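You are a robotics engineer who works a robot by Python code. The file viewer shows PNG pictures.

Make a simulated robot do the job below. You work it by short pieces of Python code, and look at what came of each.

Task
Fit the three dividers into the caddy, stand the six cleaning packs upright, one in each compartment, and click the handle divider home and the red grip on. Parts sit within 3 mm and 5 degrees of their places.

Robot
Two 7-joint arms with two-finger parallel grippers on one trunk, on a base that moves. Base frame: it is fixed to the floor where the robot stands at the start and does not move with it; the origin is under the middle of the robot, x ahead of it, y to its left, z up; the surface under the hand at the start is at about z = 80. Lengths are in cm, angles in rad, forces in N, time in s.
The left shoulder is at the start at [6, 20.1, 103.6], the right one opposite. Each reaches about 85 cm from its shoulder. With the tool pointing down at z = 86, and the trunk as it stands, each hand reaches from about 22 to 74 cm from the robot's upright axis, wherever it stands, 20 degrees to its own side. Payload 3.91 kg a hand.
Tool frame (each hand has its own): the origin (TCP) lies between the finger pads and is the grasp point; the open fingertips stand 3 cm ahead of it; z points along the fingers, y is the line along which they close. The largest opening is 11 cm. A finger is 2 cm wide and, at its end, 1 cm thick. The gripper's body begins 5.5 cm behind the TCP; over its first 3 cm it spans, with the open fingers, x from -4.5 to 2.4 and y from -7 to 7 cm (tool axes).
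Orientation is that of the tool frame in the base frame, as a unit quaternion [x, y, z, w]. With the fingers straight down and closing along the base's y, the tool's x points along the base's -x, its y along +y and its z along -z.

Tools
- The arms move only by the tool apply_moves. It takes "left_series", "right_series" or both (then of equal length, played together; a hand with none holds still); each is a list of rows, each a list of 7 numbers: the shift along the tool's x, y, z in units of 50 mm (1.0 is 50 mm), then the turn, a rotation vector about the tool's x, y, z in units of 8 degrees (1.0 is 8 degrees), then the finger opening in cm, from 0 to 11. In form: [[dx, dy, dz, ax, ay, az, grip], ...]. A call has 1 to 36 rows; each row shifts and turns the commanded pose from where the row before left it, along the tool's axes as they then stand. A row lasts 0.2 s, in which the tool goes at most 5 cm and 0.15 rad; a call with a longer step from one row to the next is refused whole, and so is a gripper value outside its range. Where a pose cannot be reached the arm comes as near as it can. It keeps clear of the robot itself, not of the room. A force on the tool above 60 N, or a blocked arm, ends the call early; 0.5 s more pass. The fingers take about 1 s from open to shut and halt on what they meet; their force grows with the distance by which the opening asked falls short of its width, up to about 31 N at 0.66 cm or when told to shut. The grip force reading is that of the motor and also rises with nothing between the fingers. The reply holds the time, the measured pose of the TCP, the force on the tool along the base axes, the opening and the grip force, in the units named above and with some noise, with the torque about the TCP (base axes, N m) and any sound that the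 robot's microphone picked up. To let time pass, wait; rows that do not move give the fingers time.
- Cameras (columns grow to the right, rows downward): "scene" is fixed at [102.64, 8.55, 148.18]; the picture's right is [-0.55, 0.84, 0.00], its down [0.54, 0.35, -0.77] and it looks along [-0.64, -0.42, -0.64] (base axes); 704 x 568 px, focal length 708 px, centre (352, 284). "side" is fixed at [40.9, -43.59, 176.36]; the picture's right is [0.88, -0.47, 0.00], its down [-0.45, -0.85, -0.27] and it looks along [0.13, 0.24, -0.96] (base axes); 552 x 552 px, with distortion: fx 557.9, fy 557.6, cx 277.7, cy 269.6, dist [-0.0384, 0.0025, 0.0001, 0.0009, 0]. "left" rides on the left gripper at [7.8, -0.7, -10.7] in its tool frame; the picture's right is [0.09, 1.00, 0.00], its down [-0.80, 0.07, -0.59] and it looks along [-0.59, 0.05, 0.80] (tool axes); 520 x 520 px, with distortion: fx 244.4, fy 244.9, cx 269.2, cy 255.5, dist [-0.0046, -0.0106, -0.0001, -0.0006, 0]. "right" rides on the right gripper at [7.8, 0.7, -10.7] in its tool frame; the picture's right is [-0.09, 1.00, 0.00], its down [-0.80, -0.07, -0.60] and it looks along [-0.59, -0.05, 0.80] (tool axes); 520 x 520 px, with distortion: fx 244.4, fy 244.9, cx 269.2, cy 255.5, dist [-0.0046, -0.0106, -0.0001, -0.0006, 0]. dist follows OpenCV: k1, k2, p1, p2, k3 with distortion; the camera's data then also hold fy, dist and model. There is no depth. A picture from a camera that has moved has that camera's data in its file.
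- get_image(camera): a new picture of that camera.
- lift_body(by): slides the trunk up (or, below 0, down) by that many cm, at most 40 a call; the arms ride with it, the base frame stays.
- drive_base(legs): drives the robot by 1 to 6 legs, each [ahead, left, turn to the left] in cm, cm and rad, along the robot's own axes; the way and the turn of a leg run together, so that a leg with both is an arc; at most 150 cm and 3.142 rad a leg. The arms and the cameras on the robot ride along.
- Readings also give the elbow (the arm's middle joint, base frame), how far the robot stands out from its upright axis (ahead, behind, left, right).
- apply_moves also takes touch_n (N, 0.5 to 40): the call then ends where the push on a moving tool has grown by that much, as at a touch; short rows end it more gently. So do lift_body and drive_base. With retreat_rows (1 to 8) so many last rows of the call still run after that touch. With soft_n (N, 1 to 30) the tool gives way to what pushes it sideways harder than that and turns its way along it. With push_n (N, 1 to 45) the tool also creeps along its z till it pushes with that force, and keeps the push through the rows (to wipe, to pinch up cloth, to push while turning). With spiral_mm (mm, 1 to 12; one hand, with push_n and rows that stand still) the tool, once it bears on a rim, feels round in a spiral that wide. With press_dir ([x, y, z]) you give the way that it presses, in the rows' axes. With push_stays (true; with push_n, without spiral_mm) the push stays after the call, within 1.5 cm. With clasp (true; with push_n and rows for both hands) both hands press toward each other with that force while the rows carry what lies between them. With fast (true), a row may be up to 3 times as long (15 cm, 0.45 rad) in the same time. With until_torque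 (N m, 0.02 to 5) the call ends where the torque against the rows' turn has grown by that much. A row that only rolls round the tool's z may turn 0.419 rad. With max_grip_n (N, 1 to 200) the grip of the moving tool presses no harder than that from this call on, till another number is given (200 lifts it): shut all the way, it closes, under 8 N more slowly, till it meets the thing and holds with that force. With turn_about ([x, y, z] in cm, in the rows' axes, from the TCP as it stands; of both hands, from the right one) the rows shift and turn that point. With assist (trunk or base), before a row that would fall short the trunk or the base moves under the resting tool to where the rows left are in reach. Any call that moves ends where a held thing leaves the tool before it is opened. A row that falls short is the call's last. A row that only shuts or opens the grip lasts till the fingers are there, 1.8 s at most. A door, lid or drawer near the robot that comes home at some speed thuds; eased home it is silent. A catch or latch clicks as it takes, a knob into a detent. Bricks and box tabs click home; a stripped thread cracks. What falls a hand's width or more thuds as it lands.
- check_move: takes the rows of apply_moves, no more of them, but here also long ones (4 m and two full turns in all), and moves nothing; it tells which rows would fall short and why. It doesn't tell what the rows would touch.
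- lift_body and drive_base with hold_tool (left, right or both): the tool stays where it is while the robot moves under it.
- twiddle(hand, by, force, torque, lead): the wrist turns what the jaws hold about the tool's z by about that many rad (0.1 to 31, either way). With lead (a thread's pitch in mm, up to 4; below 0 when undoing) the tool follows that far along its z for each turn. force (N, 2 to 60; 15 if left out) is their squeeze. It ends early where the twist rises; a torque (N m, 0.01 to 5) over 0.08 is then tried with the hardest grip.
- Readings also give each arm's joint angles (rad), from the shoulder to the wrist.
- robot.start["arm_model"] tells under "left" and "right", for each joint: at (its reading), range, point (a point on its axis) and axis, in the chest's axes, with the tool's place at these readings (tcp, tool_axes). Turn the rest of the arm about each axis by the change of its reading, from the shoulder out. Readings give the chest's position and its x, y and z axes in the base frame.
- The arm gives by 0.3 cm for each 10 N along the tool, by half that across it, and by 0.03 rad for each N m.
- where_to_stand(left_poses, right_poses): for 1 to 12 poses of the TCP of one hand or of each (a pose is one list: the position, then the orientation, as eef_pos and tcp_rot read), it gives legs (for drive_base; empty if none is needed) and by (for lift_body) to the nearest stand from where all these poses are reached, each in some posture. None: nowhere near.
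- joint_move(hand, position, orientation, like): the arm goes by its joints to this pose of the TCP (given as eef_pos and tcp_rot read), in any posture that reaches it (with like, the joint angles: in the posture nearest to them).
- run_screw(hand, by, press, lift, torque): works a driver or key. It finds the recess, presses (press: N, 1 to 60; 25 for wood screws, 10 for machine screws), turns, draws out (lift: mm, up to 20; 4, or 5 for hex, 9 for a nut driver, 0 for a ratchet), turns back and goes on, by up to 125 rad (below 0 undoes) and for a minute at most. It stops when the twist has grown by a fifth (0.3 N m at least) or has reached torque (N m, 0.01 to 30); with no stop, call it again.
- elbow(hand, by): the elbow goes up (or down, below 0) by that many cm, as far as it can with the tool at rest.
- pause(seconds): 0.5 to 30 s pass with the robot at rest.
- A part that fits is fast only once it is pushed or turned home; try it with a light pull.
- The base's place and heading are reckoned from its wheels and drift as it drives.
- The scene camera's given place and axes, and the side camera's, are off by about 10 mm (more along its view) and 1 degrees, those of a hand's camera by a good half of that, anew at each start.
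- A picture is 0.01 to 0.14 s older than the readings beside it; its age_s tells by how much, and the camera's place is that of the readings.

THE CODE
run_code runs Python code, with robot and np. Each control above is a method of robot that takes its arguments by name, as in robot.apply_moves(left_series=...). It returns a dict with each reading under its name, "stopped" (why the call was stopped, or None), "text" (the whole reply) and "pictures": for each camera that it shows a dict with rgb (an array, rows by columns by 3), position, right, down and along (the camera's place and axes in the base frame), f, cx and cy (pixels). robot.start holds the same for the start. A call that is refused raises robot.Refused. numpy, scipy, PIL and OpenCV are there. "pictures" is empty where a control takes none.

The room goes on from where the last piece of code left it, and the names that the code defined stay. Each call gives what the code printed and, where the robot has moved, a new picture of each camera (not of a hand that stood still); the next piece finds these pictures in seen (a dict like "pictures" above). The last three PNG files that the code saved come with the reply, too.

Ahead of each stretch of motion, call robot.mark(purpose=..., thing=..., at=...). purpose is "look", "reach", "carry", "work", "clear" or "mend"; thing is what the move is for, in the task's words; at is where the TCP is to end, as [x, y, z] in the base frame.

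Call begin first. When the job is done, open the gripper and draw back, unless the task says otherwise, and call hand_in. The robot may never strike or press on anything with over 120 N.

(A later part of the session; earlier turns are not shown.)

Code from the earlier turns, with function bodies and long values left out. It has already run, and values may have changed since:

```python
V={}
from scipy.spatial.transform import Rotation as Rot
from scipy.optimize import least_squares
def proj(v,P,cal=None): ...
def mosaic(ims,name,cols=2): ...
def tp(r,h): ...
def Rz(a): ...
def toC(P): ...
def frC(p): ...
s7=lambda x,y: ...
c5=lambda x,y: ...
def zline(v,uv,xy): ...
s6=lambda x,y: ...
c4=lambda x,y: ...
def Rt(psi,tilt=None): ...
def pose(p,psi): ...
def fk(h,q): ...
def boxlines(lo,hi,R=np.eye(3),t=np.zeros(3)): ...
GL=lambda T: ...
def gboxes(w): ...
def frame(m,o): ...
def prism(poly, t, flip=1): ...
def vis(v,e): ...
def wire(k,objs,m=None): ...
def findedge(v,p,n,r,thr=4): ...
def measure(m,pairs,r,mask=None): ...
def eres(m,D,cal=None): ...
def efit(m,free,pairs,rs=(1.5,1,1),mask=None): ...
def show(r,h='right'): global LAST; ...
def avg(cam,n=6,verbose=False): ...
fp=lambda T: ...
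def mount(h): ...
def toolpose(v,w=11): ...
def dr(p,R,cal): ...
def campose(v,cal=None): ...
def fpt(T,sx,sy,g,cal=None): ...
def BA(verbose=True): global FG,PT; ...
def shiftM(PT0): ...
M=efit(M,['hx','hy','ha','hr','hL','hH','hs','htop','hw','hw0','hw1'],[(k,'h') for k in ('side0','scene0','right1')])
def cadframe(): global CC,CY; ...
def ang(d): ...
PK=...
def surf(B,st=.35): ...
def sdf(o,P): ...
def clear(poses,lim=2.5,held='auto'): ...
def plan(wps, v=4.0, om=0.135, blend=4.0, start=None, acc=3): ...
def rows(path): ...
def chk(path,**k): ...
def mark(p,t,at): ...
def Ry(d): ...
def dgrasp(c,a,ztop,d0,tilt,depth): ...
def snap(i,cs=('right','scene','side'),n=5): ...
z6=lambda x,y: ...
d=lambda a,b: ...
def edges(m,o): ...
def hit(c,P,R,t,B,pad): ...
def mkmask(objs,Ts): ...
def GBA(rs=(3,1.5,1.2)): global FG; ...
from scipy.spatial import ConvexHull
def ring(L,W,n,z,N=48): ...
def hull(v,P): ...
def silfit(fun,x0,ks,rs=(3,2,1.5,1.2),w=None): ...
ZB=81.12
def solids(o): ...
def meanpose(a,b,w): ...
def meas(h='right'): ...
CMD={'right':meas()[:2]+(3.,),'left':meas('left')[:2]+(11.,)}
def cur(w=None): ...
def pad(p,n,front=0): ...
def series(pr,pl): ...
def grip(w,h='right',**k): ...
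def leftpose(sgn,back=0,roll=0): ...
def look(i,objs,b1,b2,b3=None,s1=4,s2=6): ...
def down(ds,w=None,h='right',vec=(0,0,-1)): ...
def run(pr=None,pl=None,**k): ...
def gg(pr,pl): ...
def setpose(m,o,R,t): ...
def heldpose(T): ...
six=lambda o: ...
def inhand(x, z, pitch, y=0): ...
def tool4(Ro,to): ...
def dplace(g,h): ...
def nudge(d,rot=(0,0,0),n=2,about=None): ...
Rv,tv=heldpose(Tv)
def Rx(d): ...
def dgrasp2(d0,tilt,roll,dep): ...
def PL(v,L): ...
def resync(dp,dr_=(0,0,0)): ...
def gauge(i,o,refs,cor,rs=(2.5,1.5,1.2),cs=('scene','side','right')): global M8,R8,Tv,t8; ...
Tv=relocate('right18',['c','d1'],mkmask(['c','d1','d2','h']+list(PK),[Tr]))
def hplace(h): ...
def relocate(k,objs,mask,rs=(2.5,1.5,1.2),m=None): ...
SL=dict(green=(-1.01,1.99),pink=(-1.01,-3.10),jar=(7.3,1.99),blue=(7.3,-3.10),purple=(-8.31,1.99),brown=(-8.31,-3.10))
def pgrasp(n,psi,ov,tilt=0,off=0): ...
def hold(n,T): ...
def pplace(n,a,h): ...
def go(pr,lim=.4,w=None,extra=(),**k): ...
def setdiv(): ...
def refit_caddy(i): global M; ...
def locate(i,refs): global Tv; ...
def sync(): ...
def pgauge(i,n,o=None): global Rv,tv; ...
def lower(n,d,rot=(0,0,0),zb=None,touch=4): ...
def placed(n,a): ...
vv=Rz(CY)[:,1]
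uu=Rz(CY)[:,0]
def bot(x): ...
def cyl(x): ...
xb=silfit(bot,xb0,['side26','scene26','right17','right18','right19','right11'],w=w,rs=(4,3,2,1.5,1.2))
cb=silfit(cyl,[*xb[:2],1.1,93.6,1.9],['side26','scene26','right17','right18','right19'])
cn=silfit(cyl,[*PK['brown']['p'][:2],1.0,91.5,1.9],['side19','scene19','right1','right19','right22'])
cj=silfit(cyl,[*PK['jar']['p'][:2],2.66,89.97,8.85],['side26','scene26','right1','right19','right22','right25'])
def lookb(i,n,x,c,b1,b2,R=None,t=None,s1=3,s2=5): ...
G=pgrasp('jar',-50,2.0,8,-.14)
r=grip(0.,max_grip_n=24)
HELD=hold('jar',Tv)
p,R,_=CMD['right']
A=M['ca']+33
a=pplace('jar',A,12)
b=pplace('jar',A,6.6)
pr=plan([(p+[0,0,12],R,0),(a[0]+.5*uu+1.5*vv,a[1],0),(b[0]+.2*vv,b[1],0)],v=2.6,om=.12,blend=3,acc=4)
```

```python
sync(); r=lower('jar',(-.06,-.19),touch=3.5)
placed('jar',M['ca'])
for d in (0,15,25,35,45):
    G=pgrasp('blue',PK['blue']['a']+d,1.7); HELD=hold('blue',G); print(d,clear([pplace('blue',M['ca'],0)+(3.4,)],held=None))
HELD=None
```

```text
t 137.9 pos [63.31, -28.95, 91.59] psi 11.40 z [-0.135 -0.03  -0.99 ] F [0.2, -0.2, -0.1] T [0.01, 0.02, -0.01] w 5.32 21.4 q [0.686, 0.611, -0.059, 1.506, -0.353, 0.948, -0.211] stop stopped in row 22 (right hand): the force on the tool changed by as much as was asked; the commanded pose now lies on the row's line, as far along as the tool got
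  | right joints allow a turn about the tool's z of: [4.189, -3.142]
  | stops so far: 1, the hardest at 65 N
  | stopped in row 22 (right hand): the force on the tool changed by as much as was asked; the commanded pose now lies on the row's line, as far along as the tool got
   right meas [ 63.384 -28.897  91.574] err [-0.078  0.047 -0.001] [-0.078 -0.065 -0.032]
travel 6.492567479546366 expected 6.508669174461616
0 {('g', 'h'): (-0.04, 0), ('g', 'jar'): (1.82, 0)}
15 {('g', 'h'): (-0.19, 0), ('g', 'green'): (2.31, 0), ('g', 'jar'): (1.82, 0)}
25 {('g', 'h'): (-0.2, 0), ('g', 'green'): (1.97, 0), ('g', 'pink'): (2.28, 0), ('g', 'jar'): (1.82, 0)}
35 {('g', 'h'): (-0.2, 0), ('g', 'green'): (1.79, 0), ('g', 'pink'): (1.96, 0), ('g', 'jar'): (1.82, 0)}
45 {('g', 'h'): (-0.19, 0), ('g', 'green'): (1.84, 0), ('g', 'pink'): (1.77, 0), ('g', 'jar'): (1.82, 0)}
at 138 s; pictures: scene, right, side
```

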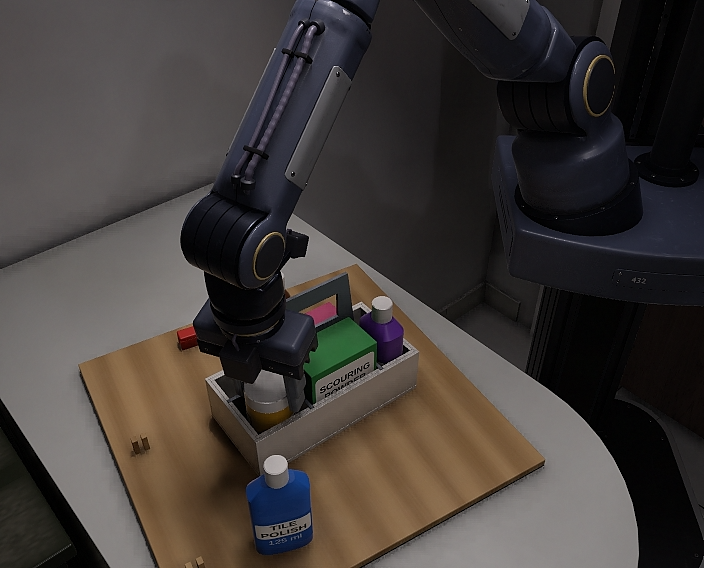

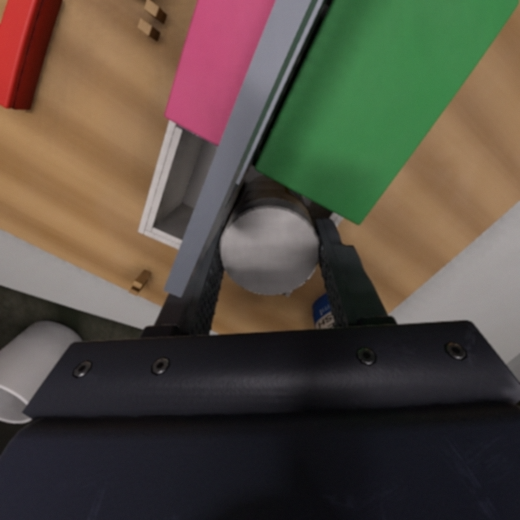

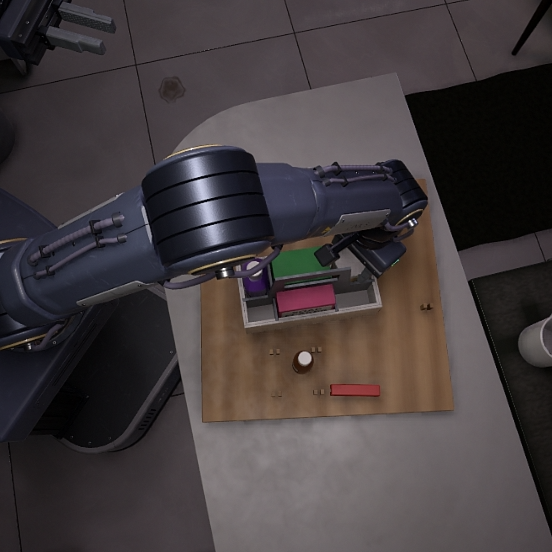

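```python
G=pgrasp('blue',PK['blue']['a']-28,1.7); HELD=hold('blue',G); c=clear([pplace('blue',M['ca'],0)+(3.4,)],held=None); print(c); HELD=None
assert c[('g','h')][0]>.6
p,R,_=CMD['right']
pr=plan([(p+[0,0,9]+.8*uu+.5*vv,R,6.2),(G[0]+[0,0,7],G[1],4.2),(G[0]+[0,0,3.0],G[1],4.2)],start=(p,R,6.2),v=2.4,om=.135,blend=2,acc=3)
print(clear(pr))
mark('clear','marble wax jar',p+[0,0,9]); grip(6.2)
mark('reach','tile polish bottle',G[0]); go(pr,.05); snap(35)
refit_caddy(35); locate(35,['c','h'])
lookb(35,'blue',xb,[cb],(0,40,440,340),(220,380,360,568),s1=2)
```

```text
{('g', 'h'): (0.87, 0), ('g', 'pink'): (2.17, 0), ('g', 'jar'): (1.82, 0)}
{('g', 'c'): (0.99, 0), ('g', 'd1'): (1.24, 0), ('g', 'h'): (0.96, 0), ('g', 'green'): (0.79, 0), ('g', 'jar'): (0.03, 0), ('g', 'blue'): (1.44, 18)}
t 138.8 pos [63.37, -28.95, 91.66] psi 11.39 z [-0.138 -0.028 -0.99 ] F [0.0, 0.3, -0.2] T [-0.01, -0.02, 0.01] w 6.21 0.1 q [0.686, 0.613, -0.059, 1.501, -0.351, 0.949, -0.213] stop None
  | right_mean force: [-0.11, -0.48, -0.13]
  | right joints allow a turn about the tool's z of: [4.189, -3.142]
  | stops so far: 1, the hardest at 65 N
   right meas [ 63.376 -28.919  91.631] err [-0.087  0.025  0.057] [-0.069  0.016 -0.065]
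19 {('g', 'c'): (0.99, 0), ('g', 'd1'): (1.24, 0), ('g', 'h'): (0.96, 0), ('g', 'green'): (0.79, 0), ('g', 'jar'): (0.03, 0), ('g', 'blue'): (1.44, 18)} every row is in reach
Traceback (most recent call last):
  File "code67", line 8, in <module>
    mark('reach','tile polish bottle',G[0]); go(pr,.05); snap(35)
                                             ~~^^^^^^^^
  File "code51", line 12, in go
    assert t=='every row is in reach' and min([v[0] for v in c.values()]+[9])>lim
           ^^^^^^^^^^^^^^^^^^^^^^^^^^^^^^^^^^^^^^^^^^^^^^^^^^^^^^^^^^^^^^^^^^^^^^
AssertionError
at 139 s; pictures: scene, right, side
```

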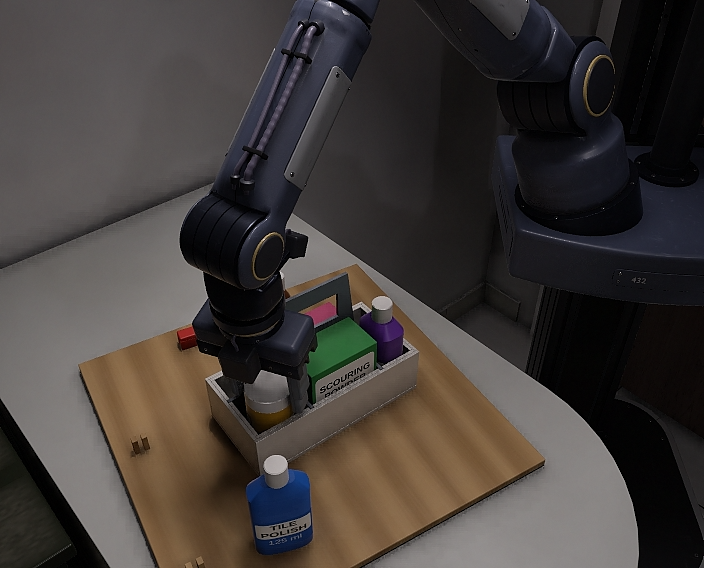

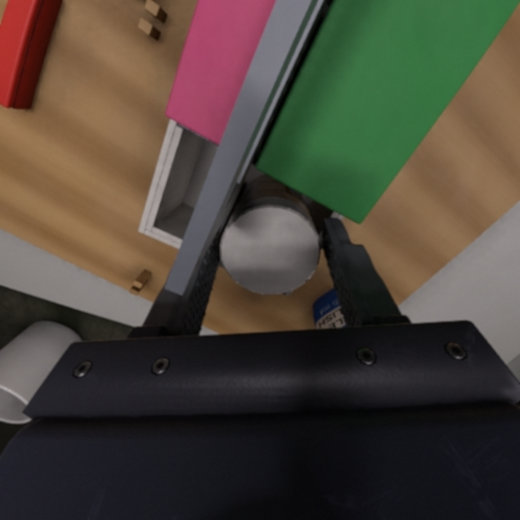

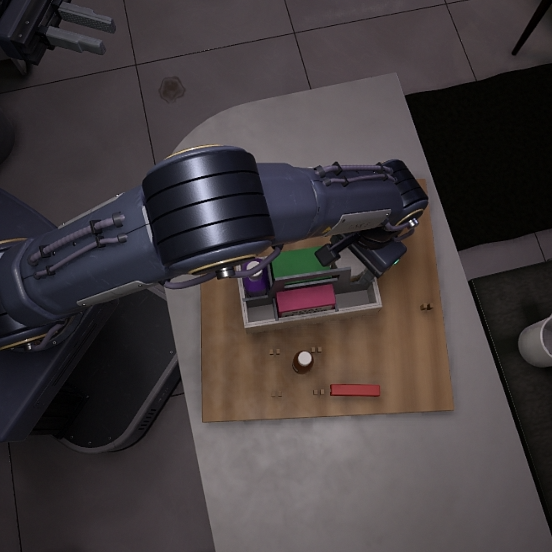

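```python
run(pr); snap(35)
refit_caddy(35); locate(35,['c','h'])
lookb(35,'blue',xb,[cb],(0,40,440,340),(220,380,360,568),s1=2)
```

```text
t 143.0 pos [72.66, -20.44, 97.75] psi -70.30 z [-0.002  0.004 -1.   ] F [0.1, 0.1, 0.1] T [-0.01, -0.04, 0.0] w 4.21 0.0 q [0.344, 0.682, -0.304, 1.239, -0.113, 1.054, 1.211] stop None
  | right joints allow a turn about the tool's z of: [2.269, -4.712]
  | stops so far: 1, the hardest at 65 N
   right meas [ 72.576 -20.518  97.809] err [-0.041  0.079 -0.041] [0.193 0.087 0.019]
{'cx': 55.572, 'cy': -28.184, 'ca': -21.283}
[('scene35', 'c', 43, 0.15), ('side35', 'c', 134, 0.1)]
reloc [-0.023 -0.012 -0.184] [-0.048 -0.083  0.063] [0.23, 0.71]
tool [ 72.492 -20.615  97.692] [-0.124 -0.017 -0.158] [ 0.112 -0.03   0.073]
at 143 s; pictures: scene, right, left, side, a.png, b.png
```

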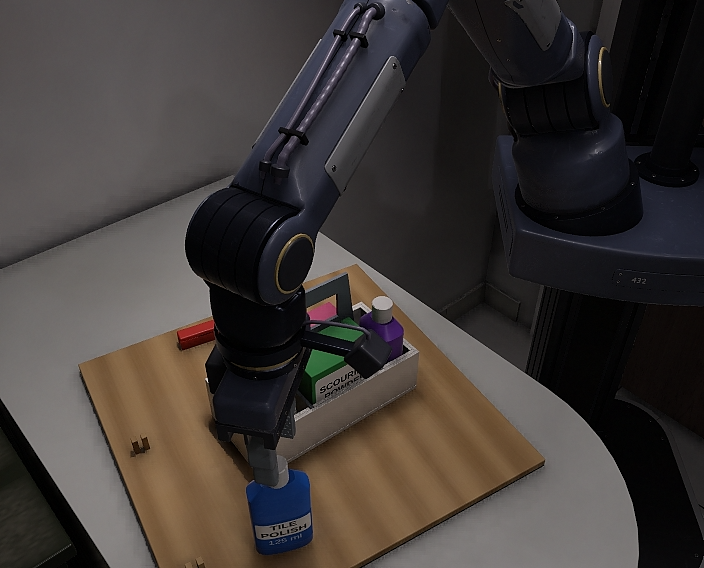

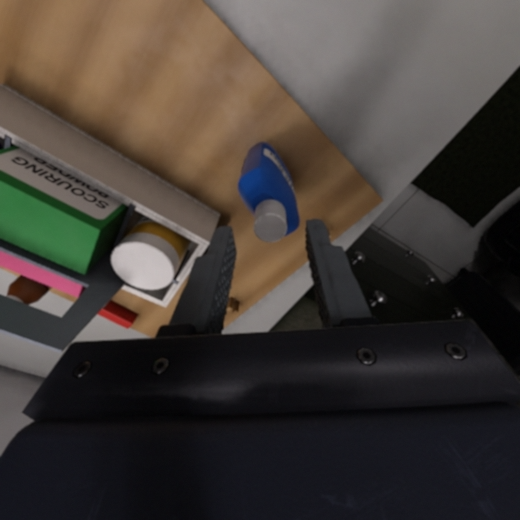

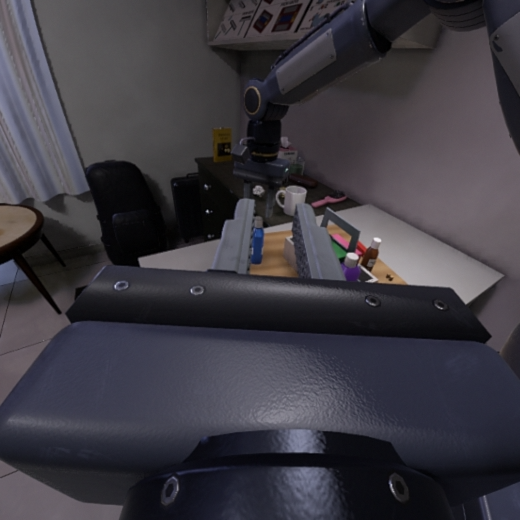

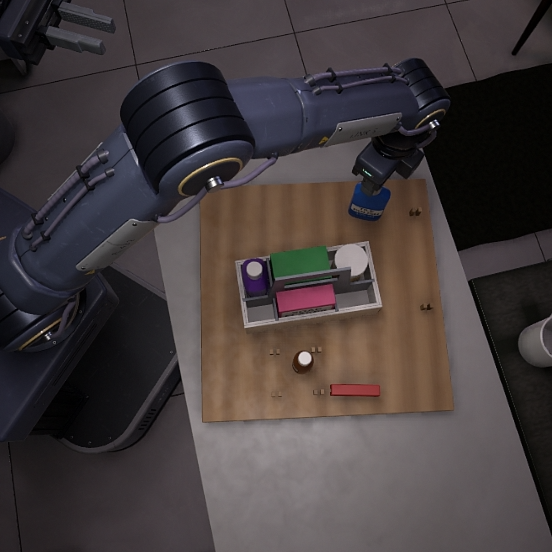

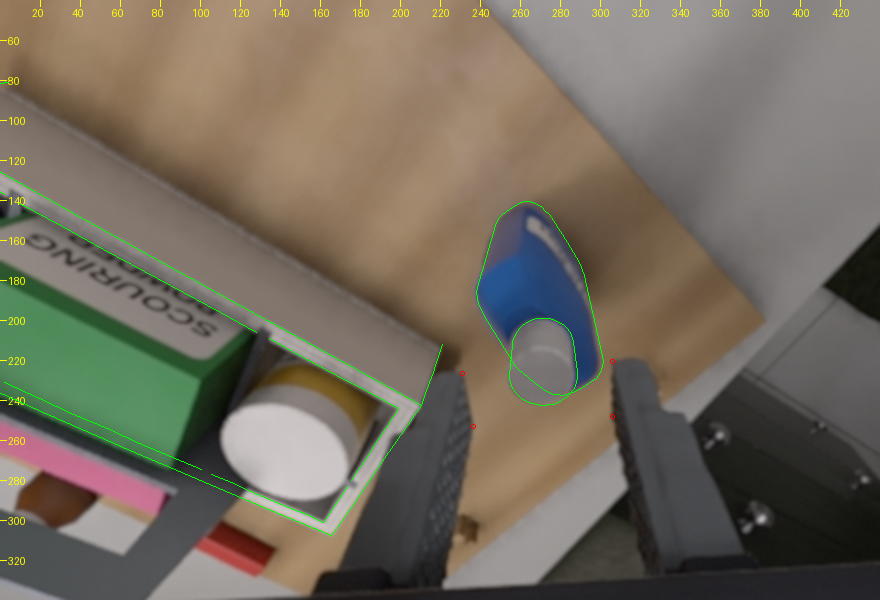

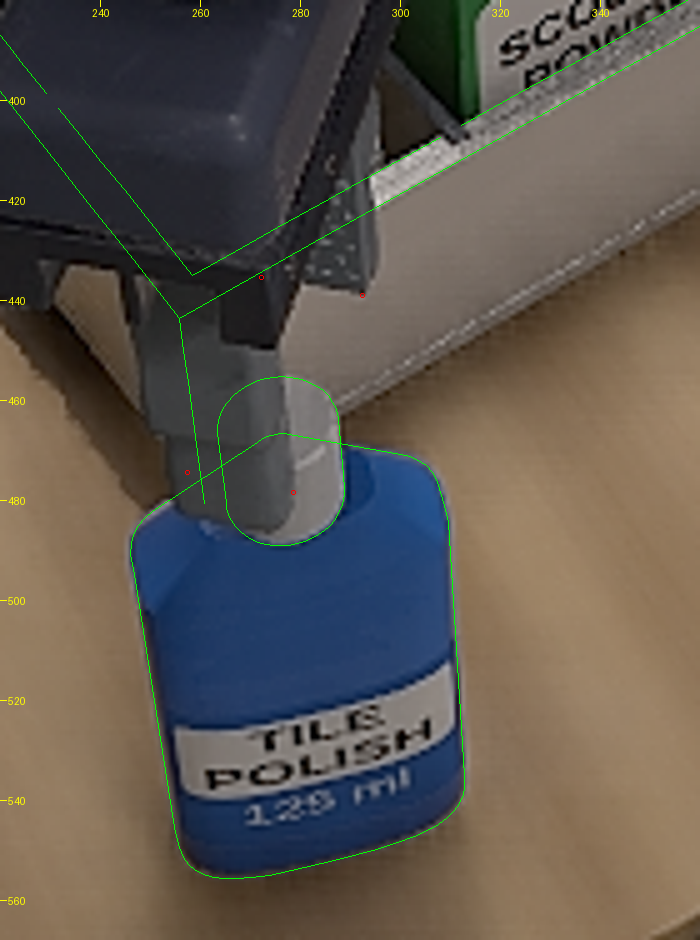

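```python
CMD['right']=meanpose(Tv,meas(),4.2)
run(plan([(G[0]+[0,0,1.8],G[1],4.),G+(3.4,)],v=1.2,blend=.6)); r=grip(0.,max_grip_n=24); assert 1.9<r['right_grip_width']<2.4
T=meanpose(meas(),CMD['right'],0); HELD=hold('blue',T); print(HELD[2],np.degrees(Rot.from_matrix(HELD[1]).as_euler('ZYX'))); HELD[2][1]=0
p,R,_=CMD['right']; A=M['ca']; a=pplace('blue',A,11); b=pplace('blue',A,6.6)
pr=plan([(p+[0,0,12.5],R,0),(a[0]+4*uu+.5*vv,a[1],0),(a[0]+.8*uu-1.2*vv-[0,0,1.5],a[1],0),(b[0]-.2*vv,b[1],0)],v=2.2,om=.1,blend=3,acc=4)
mark('carry','tile polish bottle',pplace('blue',A,0)[0]); go(pr,.35,2.2); snap(36)
def posefit(n,x,c,ks):
    k=PK[n]; Ps=[]
    if x is not None: y=np.array(x); y[:3]=0; Ps.append(bot(y)-[0,0,ZB+k['H']])
    for cc in c: y=np.array(cc,float); y[:2]=0; Ps.append(cyl(y)-[0,0,ZB+k['H']])
    P_=lambda z:(Rot.from_rotvec(np.radians(z[3:])).as_matrix()@Rv,tv+z[:3]); z=np.zeros(6); mk=mkmask(['c','h']+[o for o in PK if o!=n],[Tv])
    for r_ in (3,2,1.5):
        D=[]; R_,t_=P_(z)
        for kk in ks:
            for P in Ps:
                W=P@R_.T+t_; q=proj(V[kk],W); hv=ConvexHull(q).vertices; rw=[]; acc=0
                for i,j in zip(hv,np.roll(hv,-1)):
                    a,b=q[i],q[j]; l=np.linalg.norm(b-a); nn=np.array([b[1]-a[1],a[0]-b[0]])/l
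                    while acc<l:
                        pp=a+(b-a)*acc/l; Q=W[i]+(W[j]-W[i])*acc/l; acc+=2.5
                        if mk(kk,n,pp,Q):
                            e=findedge(V[kk],pp,nn,r_,8)
                            if e is not None: rw.append((*e,*nn))
                    acc-=l
                if rw: D.append((kk,P,np.array(rw)))
        def f(z):
            R_,t_=P_(z); return np.concatenate([(proj(V[kk],P@R_.T+t_)@A_[:,2:].T).max(0)-(A_[:,:2]*A_[:,2:]).sum(1) for kk,P,A_ in D]+[z*[2,2,5,.5,.5,.2]])
        z=least_squares(f,z,loss='soft_l1',f_scale=.4).x
    R_,t_=P_(z); print('fit',z,'bottom',toC(t_-R_[:,2]*k['H']),'top',toC(t_),'yaw',ang(R_[:,0])-M['ca'])
pgauge(36,'blue'); posefit('blue',xb,[cb],['right36','scene36','side36']); lookb(36,'blue',xb,[cb],(180,60,360,300),(180,290,320,440),Rv,tv,4,6)
```

```text
t 144.3 pos [72.68, -20.72, 94.97] psi -70.37 z [-0.001 -0.004 -1.   ] F [0.2, 0.0, -0.1] T [0.0, 0.0, -0.03] w 3.53 0.0 q [0.358, 0.731, -0.305, 1.25, -0.11, 0.993, 1.211] stop None
  | right joints allow a turn about the tool's z of: [2.269, -4.712]
  | stops so far: 1, the hardest at 65 N
   right meas [ 72.694 -20.703  94.976] err [ 0.077 -0.106  0.126] [-0.211  0.039 -0.002]
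t 145.7 pos [72.63, -20.7, 94.98] psi -70.46 z [ 0.004  0.002 -1.   ] F [1.0, -0.4, 0.0] T [-0.04, -0.02, -0.01] w 2.13 21.7 q [0.36, 0.728, -0.304, 1.255, -0.108, 0.988, 1.21] stop None
  | right_mean force: [0.05, 0.05, 0.15]
  | right joints allow a turn about the tool's z of: [2.269, -4.712]
  | stops so far: 1, the hardest at 65 N
   right meas [ 72.575 -20.681  94.947] err [-0.042 -0.083  0.097] [ 0.058 -0.158 -0.13 ]
[0.032 0.032 1.349] [151.935  -0.039 179.925]
20 {('held', 'jar'): (1.08, 19), ('held', 'h'): (0.44, 19), ('held', 'pink'): (0.9, 19), ('held', 'c'): (0.86, 19), ('held', 'd1'): (0.87, 19), ('held', 'green'): (1.76, 19), ('g', 'h'): (1.76, 19)} every row is in reach
t 150.0 pos [61.34, -33.91, 102.28] psi -49.44 z [ 0.003  0.001 -1.   ] F [-0.6, -0.6, -1.3] T [-0.03, 0.04, 0.01] w 2.13 21.2 q [0.588, 0.319, -0.295, 1.574, -0.159, 0.995, 0.576] stop None
  | right joints allow a turn about the tool's z of: [3.316, -3.84]
  | stops so far: 1, the hardest at 65 N
   right meas [ 61.315 -33.924 102.242] err [0.119 0.01  0.124] [-0.057 -0.121 -0.134]
reloc [-0.184 -0.004  0.105] [ 0.117 -0.03   0.023] [0.08, 0.57, 0.18]
tool [ 61.113 -33.919 102.299] [-0.083  0.015  0.18 ] [ 0.002 -0.184 -0.155]
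bottom [ 7.258 -3.299 88.52 ] top [  7.221  -3.314 100.95 ] yaw -0.15513543143765318 want (7.3, -3.1)
fit [ 0.001  0.05  -0.14  -0.737  0.234 -0.498] bottom [ 7.252 -3.42  88.381] top [  7.204  -3.267 100.81 ] yaw -0.6502513523641191
at 150 s; pictures: scene, right, left, side, a.png, b.png
```

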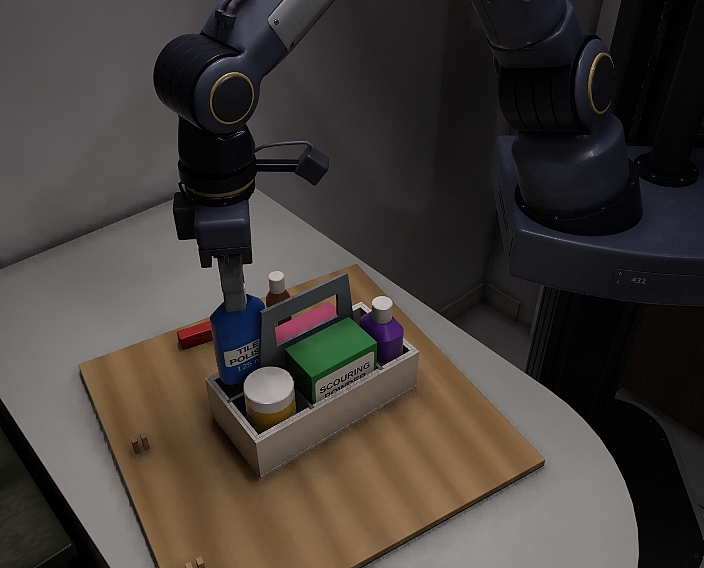

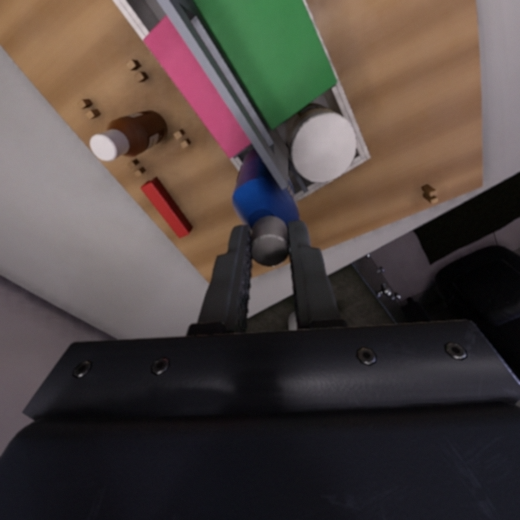

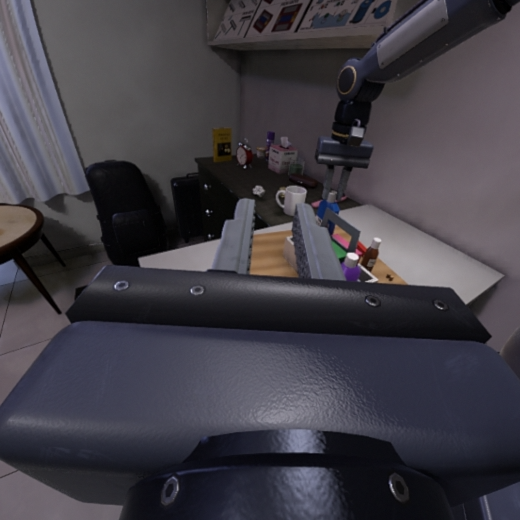

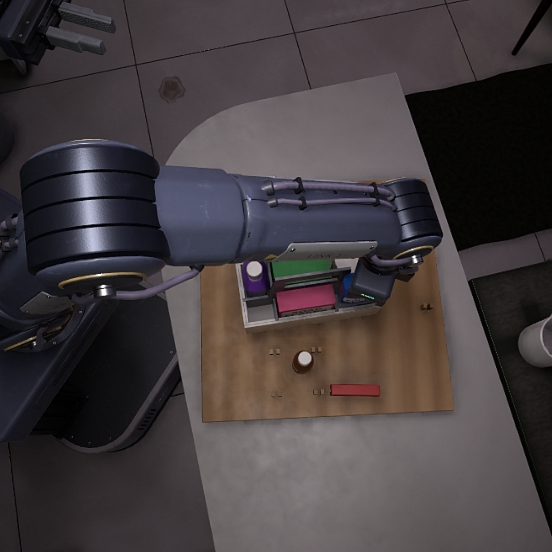

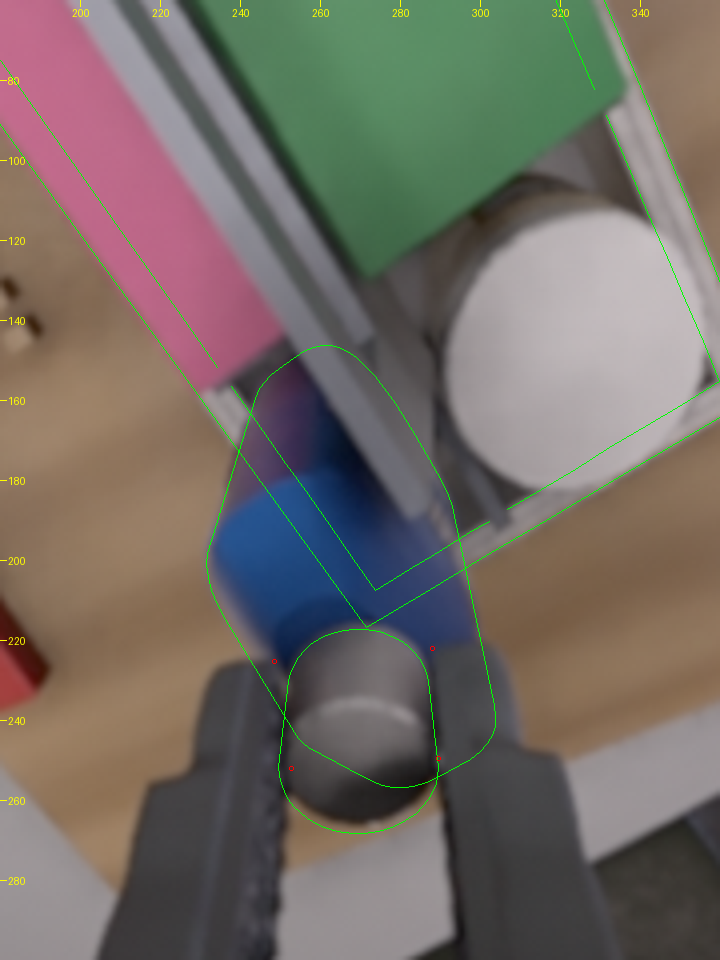

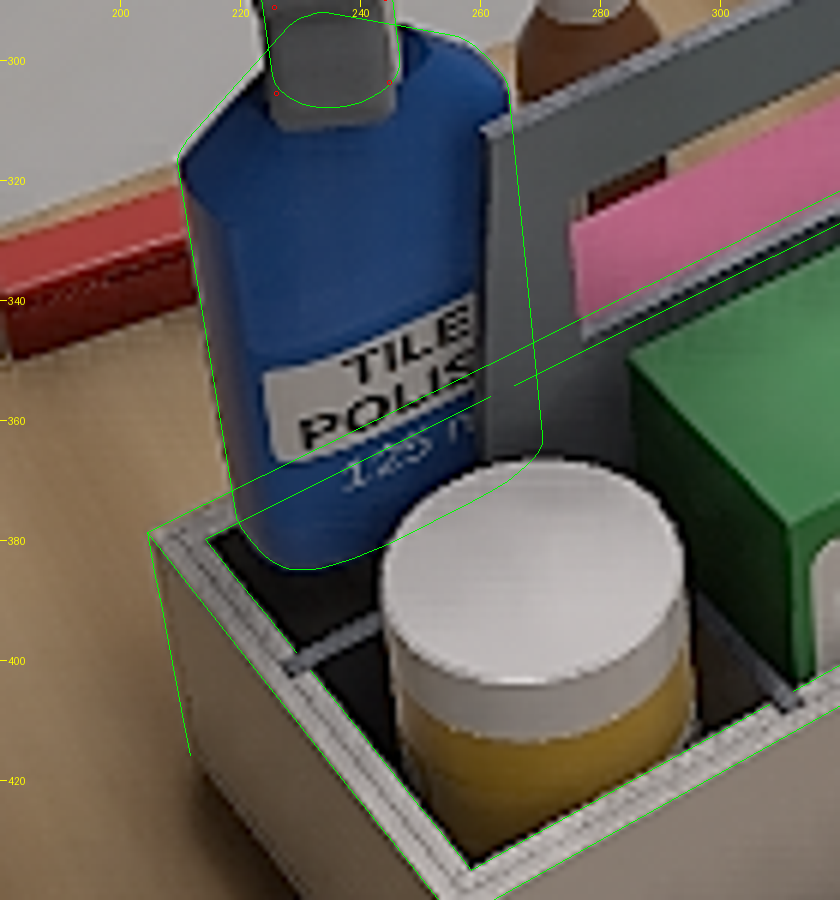

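```python
sync(); r=lower('blue',(.05,.27),(.3,.2,.4),zb=88.43,touch=3.5)
```

```text
t 154.6 pos [61.57, -33.71, 95.55] psi -48.93 z [-0.001  0.007 -1.   ] F [-0.1, -0.2, 0.3] T [-0.03, -0.05, 0.0] w 2.13 21.3 q [0.637, 0.452, -0.29, 1.606, -0.119, 0.834, 0.541] stop stopped in row 21 (right hand): the force on the tool changed by as much as was asked; the commanded pose now lies on the row's line, as far along as the tool got
  | right joints allow a turn about the tool's z of: [3.316, -4.014]
  | stops so far: 1, the hardest at 65 N
  | stopped in row 21 (right hand): the force on the tool changed by as much as was asked; the commanded pose now lies on the row's line, as far along as the tool got
   right meas [ 61.54  -33.765  95.577] err [ 0.202  0.007 -0.   ] [-0.019  0.243  0.176]
travel 6.704898272917305 expected 6.690000000000012
at 155 s; pictures: scene, right, side
```

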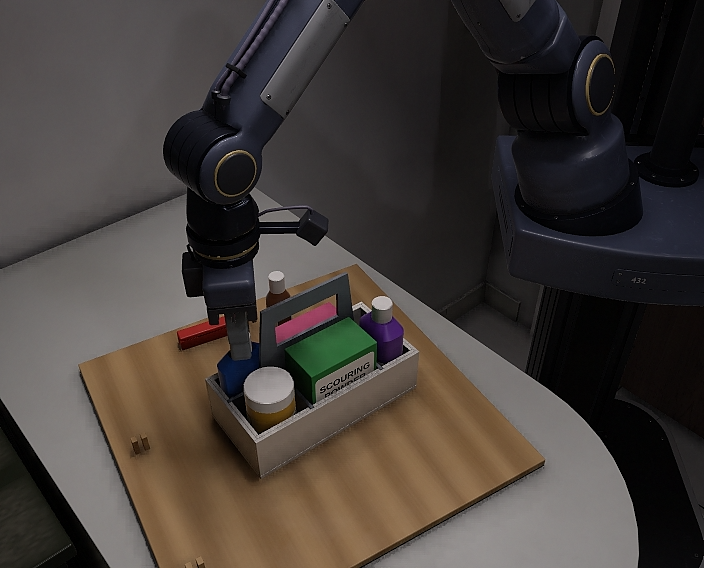

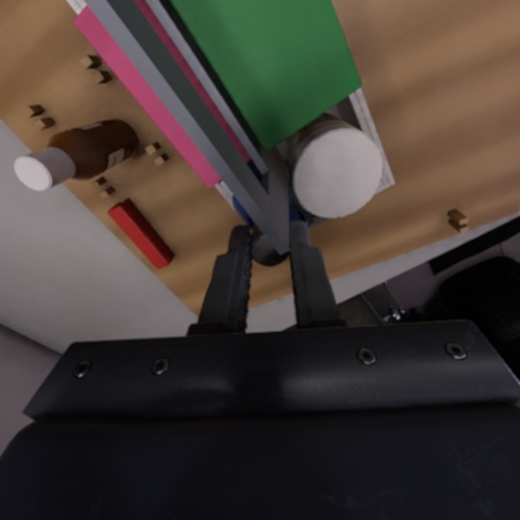

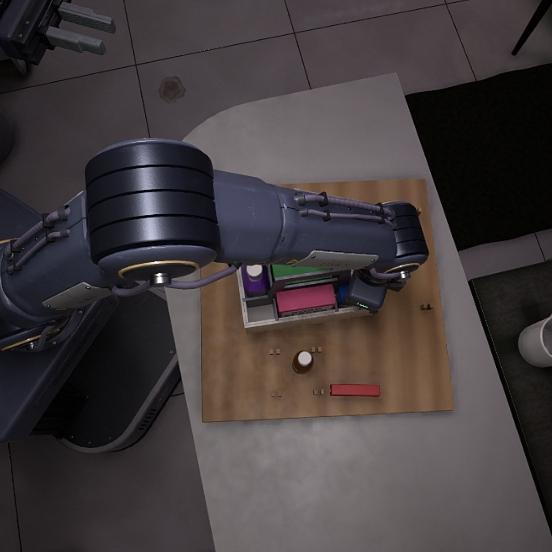

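```python
placed('blue',M['ca']); PK['brown']['a']=-25
for pc,ov in [(0,1.7),(20,1.7),(35,1.7),(45,1.7),(55,1.7),(35,1.5)]:
    G=pgrasp('brown',-25,ov); HELD=hold('brown',G); print(pc,ov,clear([pplace('brown',M['ca']+pc,0)+(3.1,)],held=None))
HELD=None
bn=silfit(cyl,[*cn[:2],1.55,88.0,6.8],['side32','right29','right36','right22','right19','right30'])
```

```text
0 1.7 {('g', 'h'): (0.72, 0), ('g', 'green'): (1.82, 0), ('g', 'pink'): (1.82, 0), ('g', 'purple'): (-0.25, 0)}
20 1.7 {('g', 'h'): (1.11, 0), ('g', 'green'): (2.49, 0), ('g', 'pink'): (1.12, 0), ('g', 'purple'): (-0.43, 0)}
35 1.7 {('g', 'h'): (1.17, 0), ('g', 'pink'): (0.48, 0), ('g', 'purple'): (-0.34, 0)}
45 1.7 {('g', 'h'): (1.15, 0), ('g', 'pink'): (0.24, 0), ('g', 'purple'): (-0.09, 0)}
55 1.7 {('g', 'h'): (1.1, 0), ('g', 'pink'): (0.08, 0), ('g', 'purple'): (0.16, 0)}
35 1.5 {('g', 'h'): (1.35, 0), ('g', 'pink'): (0.48, 0), ('g', 'purple'): (-0.34, 0)}
[ 48.427 -38.698   1.607  87.659   6.398] 0.25417673698470367
at 155 s; pictures: none, as the robot has not moved
```

```python
PK['brown'].update(a=-80,p=np.r_[(cn[:2]+bn[:2])/2,91.43]); SL['brown']=(-8.41,-3.10)
G=pgrasp('brown',-80,1.6); HELD=hold('brown',G); print(clear([pplace('brown',M['ca']-90,0)+(2.65,)],held=None)); HELD=None
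p,R,_=CMD['right']
pr=plan([(p+[0,0,4.5],R,3.4),(p+[0,0,5]-4*vv-2*uu,R,3.8),(G[0]+[0,0,6.5],G[1],3.8),(G[0]+[0,0,2.9],G[1],3.8)],start=(p,R,3.3),v=2,om=.12,blend=2,acc=3)
c=clear(pr); assert c[('g','h')][0]>.6
mark('clear','tile polish bottle',p+[0,0,4.5]); grip(3.3)
mark('reach','small brown bottle',G[0]); go(pr,.05); snap(37)
refit_caddy(37); locate(37,['c','P','h'])
lookb(37,'brown',None,[cn,bn],(100,0,520,340),(200,220,360,400),s1=2)
```

```text
{('g', 'h'): (0.69, 0), ('g', 'green'): (1.51, 0), ('g', 'pink'): (0.49, 0), ('g', 'purple'): (1.4, 0)}
t 155.4 pos [61.54, -33.68, 95.56] psi -48.93 z [-0.004  0.006 -1.   ] F [-0.5, -0.5, 0.2] T [0.04, -0.02, 0.02] w 3.34 0.0 q [0.635, 0.45, -0.291, 1.607, -0.12, 0.834, 0.543] stop None
  | right_mean force: [-0.02, 0.43, -0.21]
  | right joints allow a turn about the tool's z of: [3.316, -4.014]
  | stops so far: 1, the hardest at 65 N
   right meas [ 61.513 -33.738  95.588] err [0.175 0.034 0.011] [-0.064  0.332  0.176]
14 {('g', 'h'): (0.94, 0), ('g', 'pink'): (2.33, 0), ('g', 'jar'): (1.94, 0), ('g', 'blue'): (0.17, 1), ('g', 'brown'): (1.58, 13)} every row is in reach
t 158.4 pos [48.4, -38.71, 95.82] psi -79.77 z [-0.002  0.007 -1.   ] F [0.5, 0.2, -0.3] T [0.01, -0.04, 0.03] w 3.72 0.0 q [0.731, 0.223, -0.457, 1.953, -0.059, 0.67, 0.775] stop None
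  | right joints allow a turn about the tool's z of: [3.142, -4.014]
  | stops so far: 1, the hardest at 65 N
   right meas [ 48.387 -38.719  95.774] err [-0.05  -0.015  0.044] [0.31  0.138 0.143]
{'cx': 55.556, 'cy': -28.184, 'ca': -21.264}
[('scene37', 'c', 165, 0.09), ('side37', 'c', 63, 0.17)]
reloc [-0.011  0.097 -0.051] [-0.041 -0.027  0.022] [0.16, 0.19, 0.35]
tool [ 48.372 -38.639  95.682] [-0.066  0.066 -0.048] [0.183 0.132 0.081]
at 158 s; pictures: scene, right, side, a.png, b.png
```

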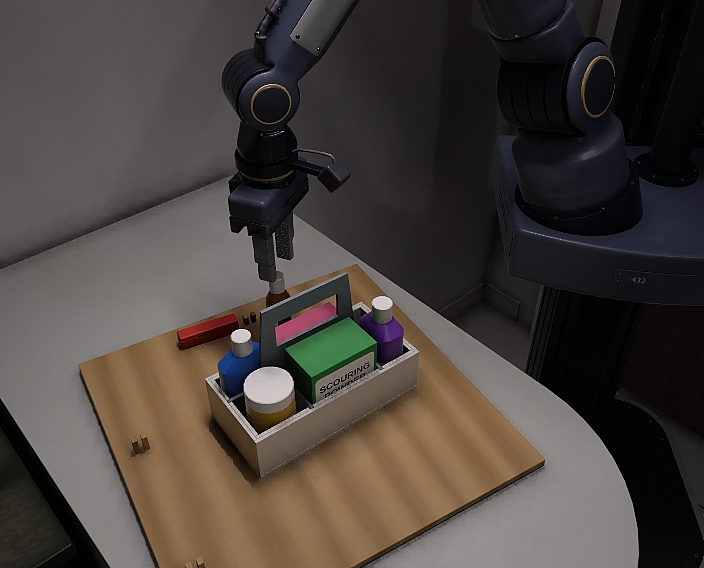

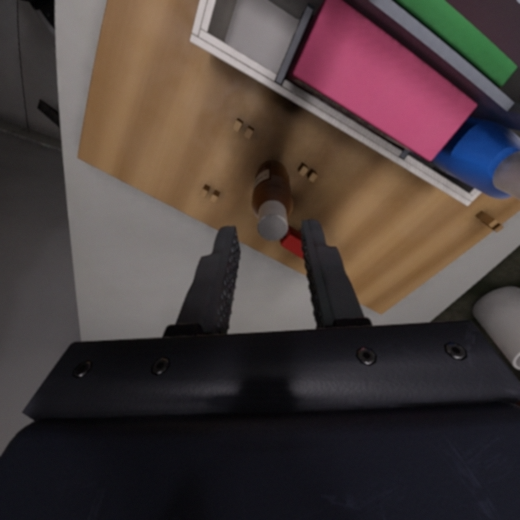

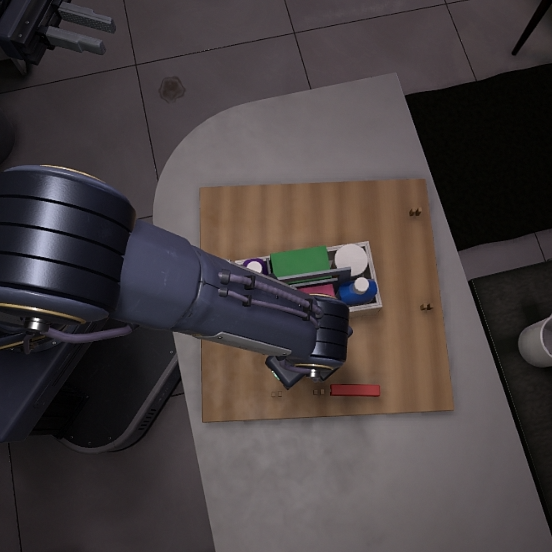

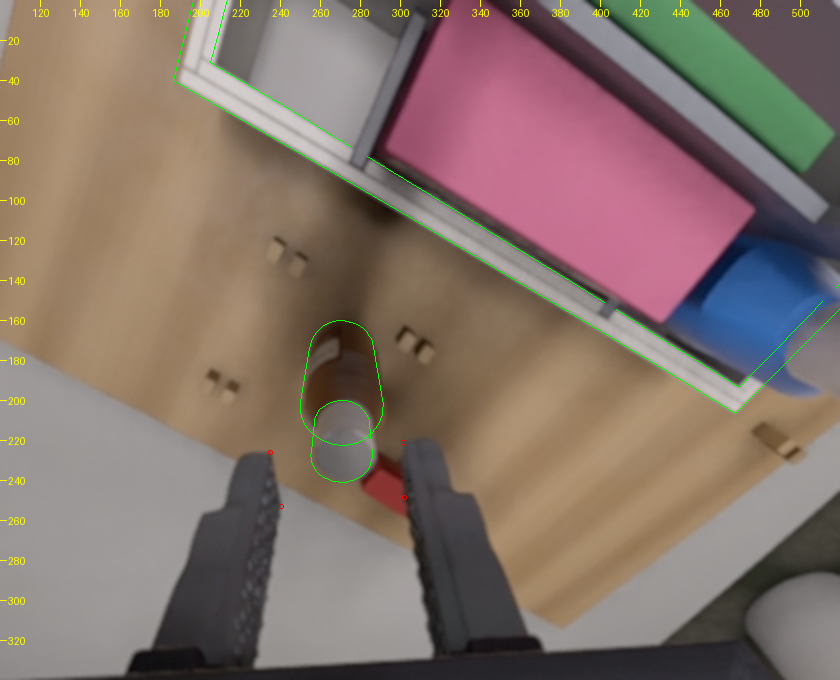

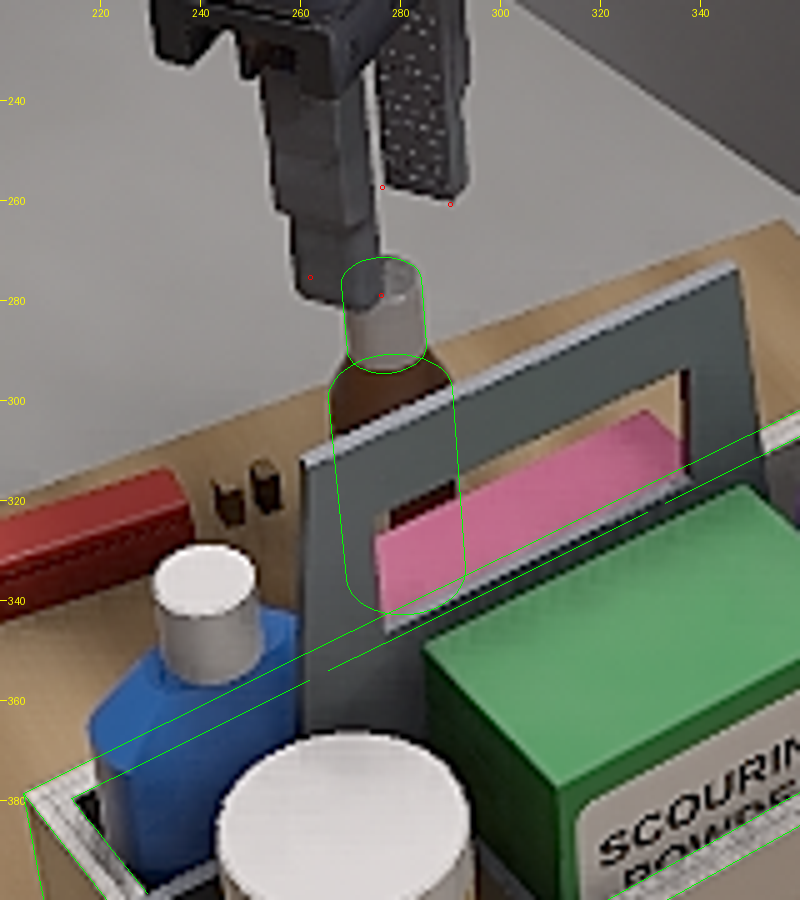

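```python
sync(); run(plan([(G[0]+[0,0,1.8],G[1],3.8),G+(3.2,)],v=1.2,blend=.6)); r=grip(0.,max_grip_n=20); assert 1.7<r['right_grip_width']<2.2
snap(38,cs=('right',)); locate(38,['P','c']); HELD=hold('brown',Tv); print(HELD[2],np.degrees(Rot.from_matrix(HELD[1]).as_euler('ZYX'))); HELD[2][1]=0; sync()
p,R,_=CMD['right']; A=M['ca']-90; a=pplace('brown',A,9.5); b=pplace('brown',A,6.6)
pr=plan([(p+[0,0,10],R,0),(a[0]-.6*uu-1.2*vv,a[1],0),(b[0]-.1*vv,b[1],0)],v=2.2,om=.1,blend=2.5,acc=4)
mark('carry','small brown bottle',pplace('brown',A,0)[0]); go(pr,.35,2.); snap(39)
pgauge(39,'brown'); posefit('brown',None,[cn,bn],['right39','scene39']); lookb(39,'brown',None,[cn,bn],(180,60,360,300),(300,220,420,370),Rv,tv,4,6)
```

```text
t 159.9 pos [48.51, -38.6, 92.93] psi -79.86 z [-0.001 -0.004 -1.   ] F [0.7, -0.1, 0.4] T [-0.01, 0.0, -0.01] w 3.14 0.1 q [0.766, 0.3, -0.443, 1.963, -0.017, 0.579, 0.738] stop None
  | right joints allow a turn about the tool's z of: [3.142, -4.712]
  | stops so far: 1, the hardest at 65 N
   right meas [ 48.497 -38.703  92.999] err [0.059 0.001 0.169] [-0.196  0.066  0.111]
t 160.9 pos [48.53, -38.68, 92.93] psi -79.86 z [-0.004 -0.002 -1.   ] F [0.4, -0.3, 0.0] T [0.02, -0.02, -0.03] w 1.9 17.9 q [0.764, 0.304, -0.443, 1.958, -0.017, 0.583, 0.742] stop None
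  | right_mean force: [-0.06, -0.12, -0.01]
  | right joints allow a turn about the tool's z of: [3.142, -4.712]
  | stops so far: 1, the hardest at 65 N
   right meas [ 48.56  -38.737  92.946] err [ 0.122 -0.033  0.116] [-0.173  0.216  0.141]
reloc [-0.006  0.094 -0.144] [-0.039  0.139 -0.046] [0.17, 0.15]
tool [ 48.551 -38.708  92.821] [ 0.113 -0.004 -0.009] [-0.282  0.335  0.097]
[ 0.029 -0.102  1.391] [-179.903   -0.22  -179.621]
16 {('held', 'pink'): (0.97, 11), ('held', 'h'): (0.73, 15), ('held', 'purple'): (0.96, 15), ('g', 'h'): (1.03, 15), ('held', 'c'): (0.87, 15), ('held', 'd2'): (1.11, 15), ('held', 'green'): (2.13, 15)} every row is in reach
t 164.2 pos [46.58, -28.1, 100.02] psi -111.44 z [-0.003  0.001 -1.   ] F [-0.1, -0.6, -0.3] T [0.04, 0.03, 0.03] w 1.9 17.5 q [0.508, -0.012, -0.307, 2.175, -0.356, 0.75, 1.862] stop None
  | right joints allow a turn about the tool's z of: [1.047, -4.887]
  | stops so far: 1, the hardest at 65 N
   right meas [ 46.525 -28.121 100.012] err [-0.033  0.02  -0.03 ] [ 0.079 -0.329 -0.225]
reloc [-0.03   0.078  0.156] [ 0.057 -0.018 -0.039] [0.13, 0.73, 0.23, 0.29]
tool [ 46.439 -28.051 100.152] [-0.119  0.09   0.11 ] [ 0.119 -0.403 -0.212]
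bottom [-8.485 -3.107 88.45 ] top [-8.545 -3.153 98.76 ] yaw -90.21113963650609 want (-8.41, -3.1)
fit [-0.024 -0.023 -0.017  0.006  0.318 -0.125] bottom [-8.553 -3.157 88.434] top [-8.56  -3.184 98.744] yaw -90.33716757812078
at 164 s; pictures: scene, right, side, a.png, b.png
```

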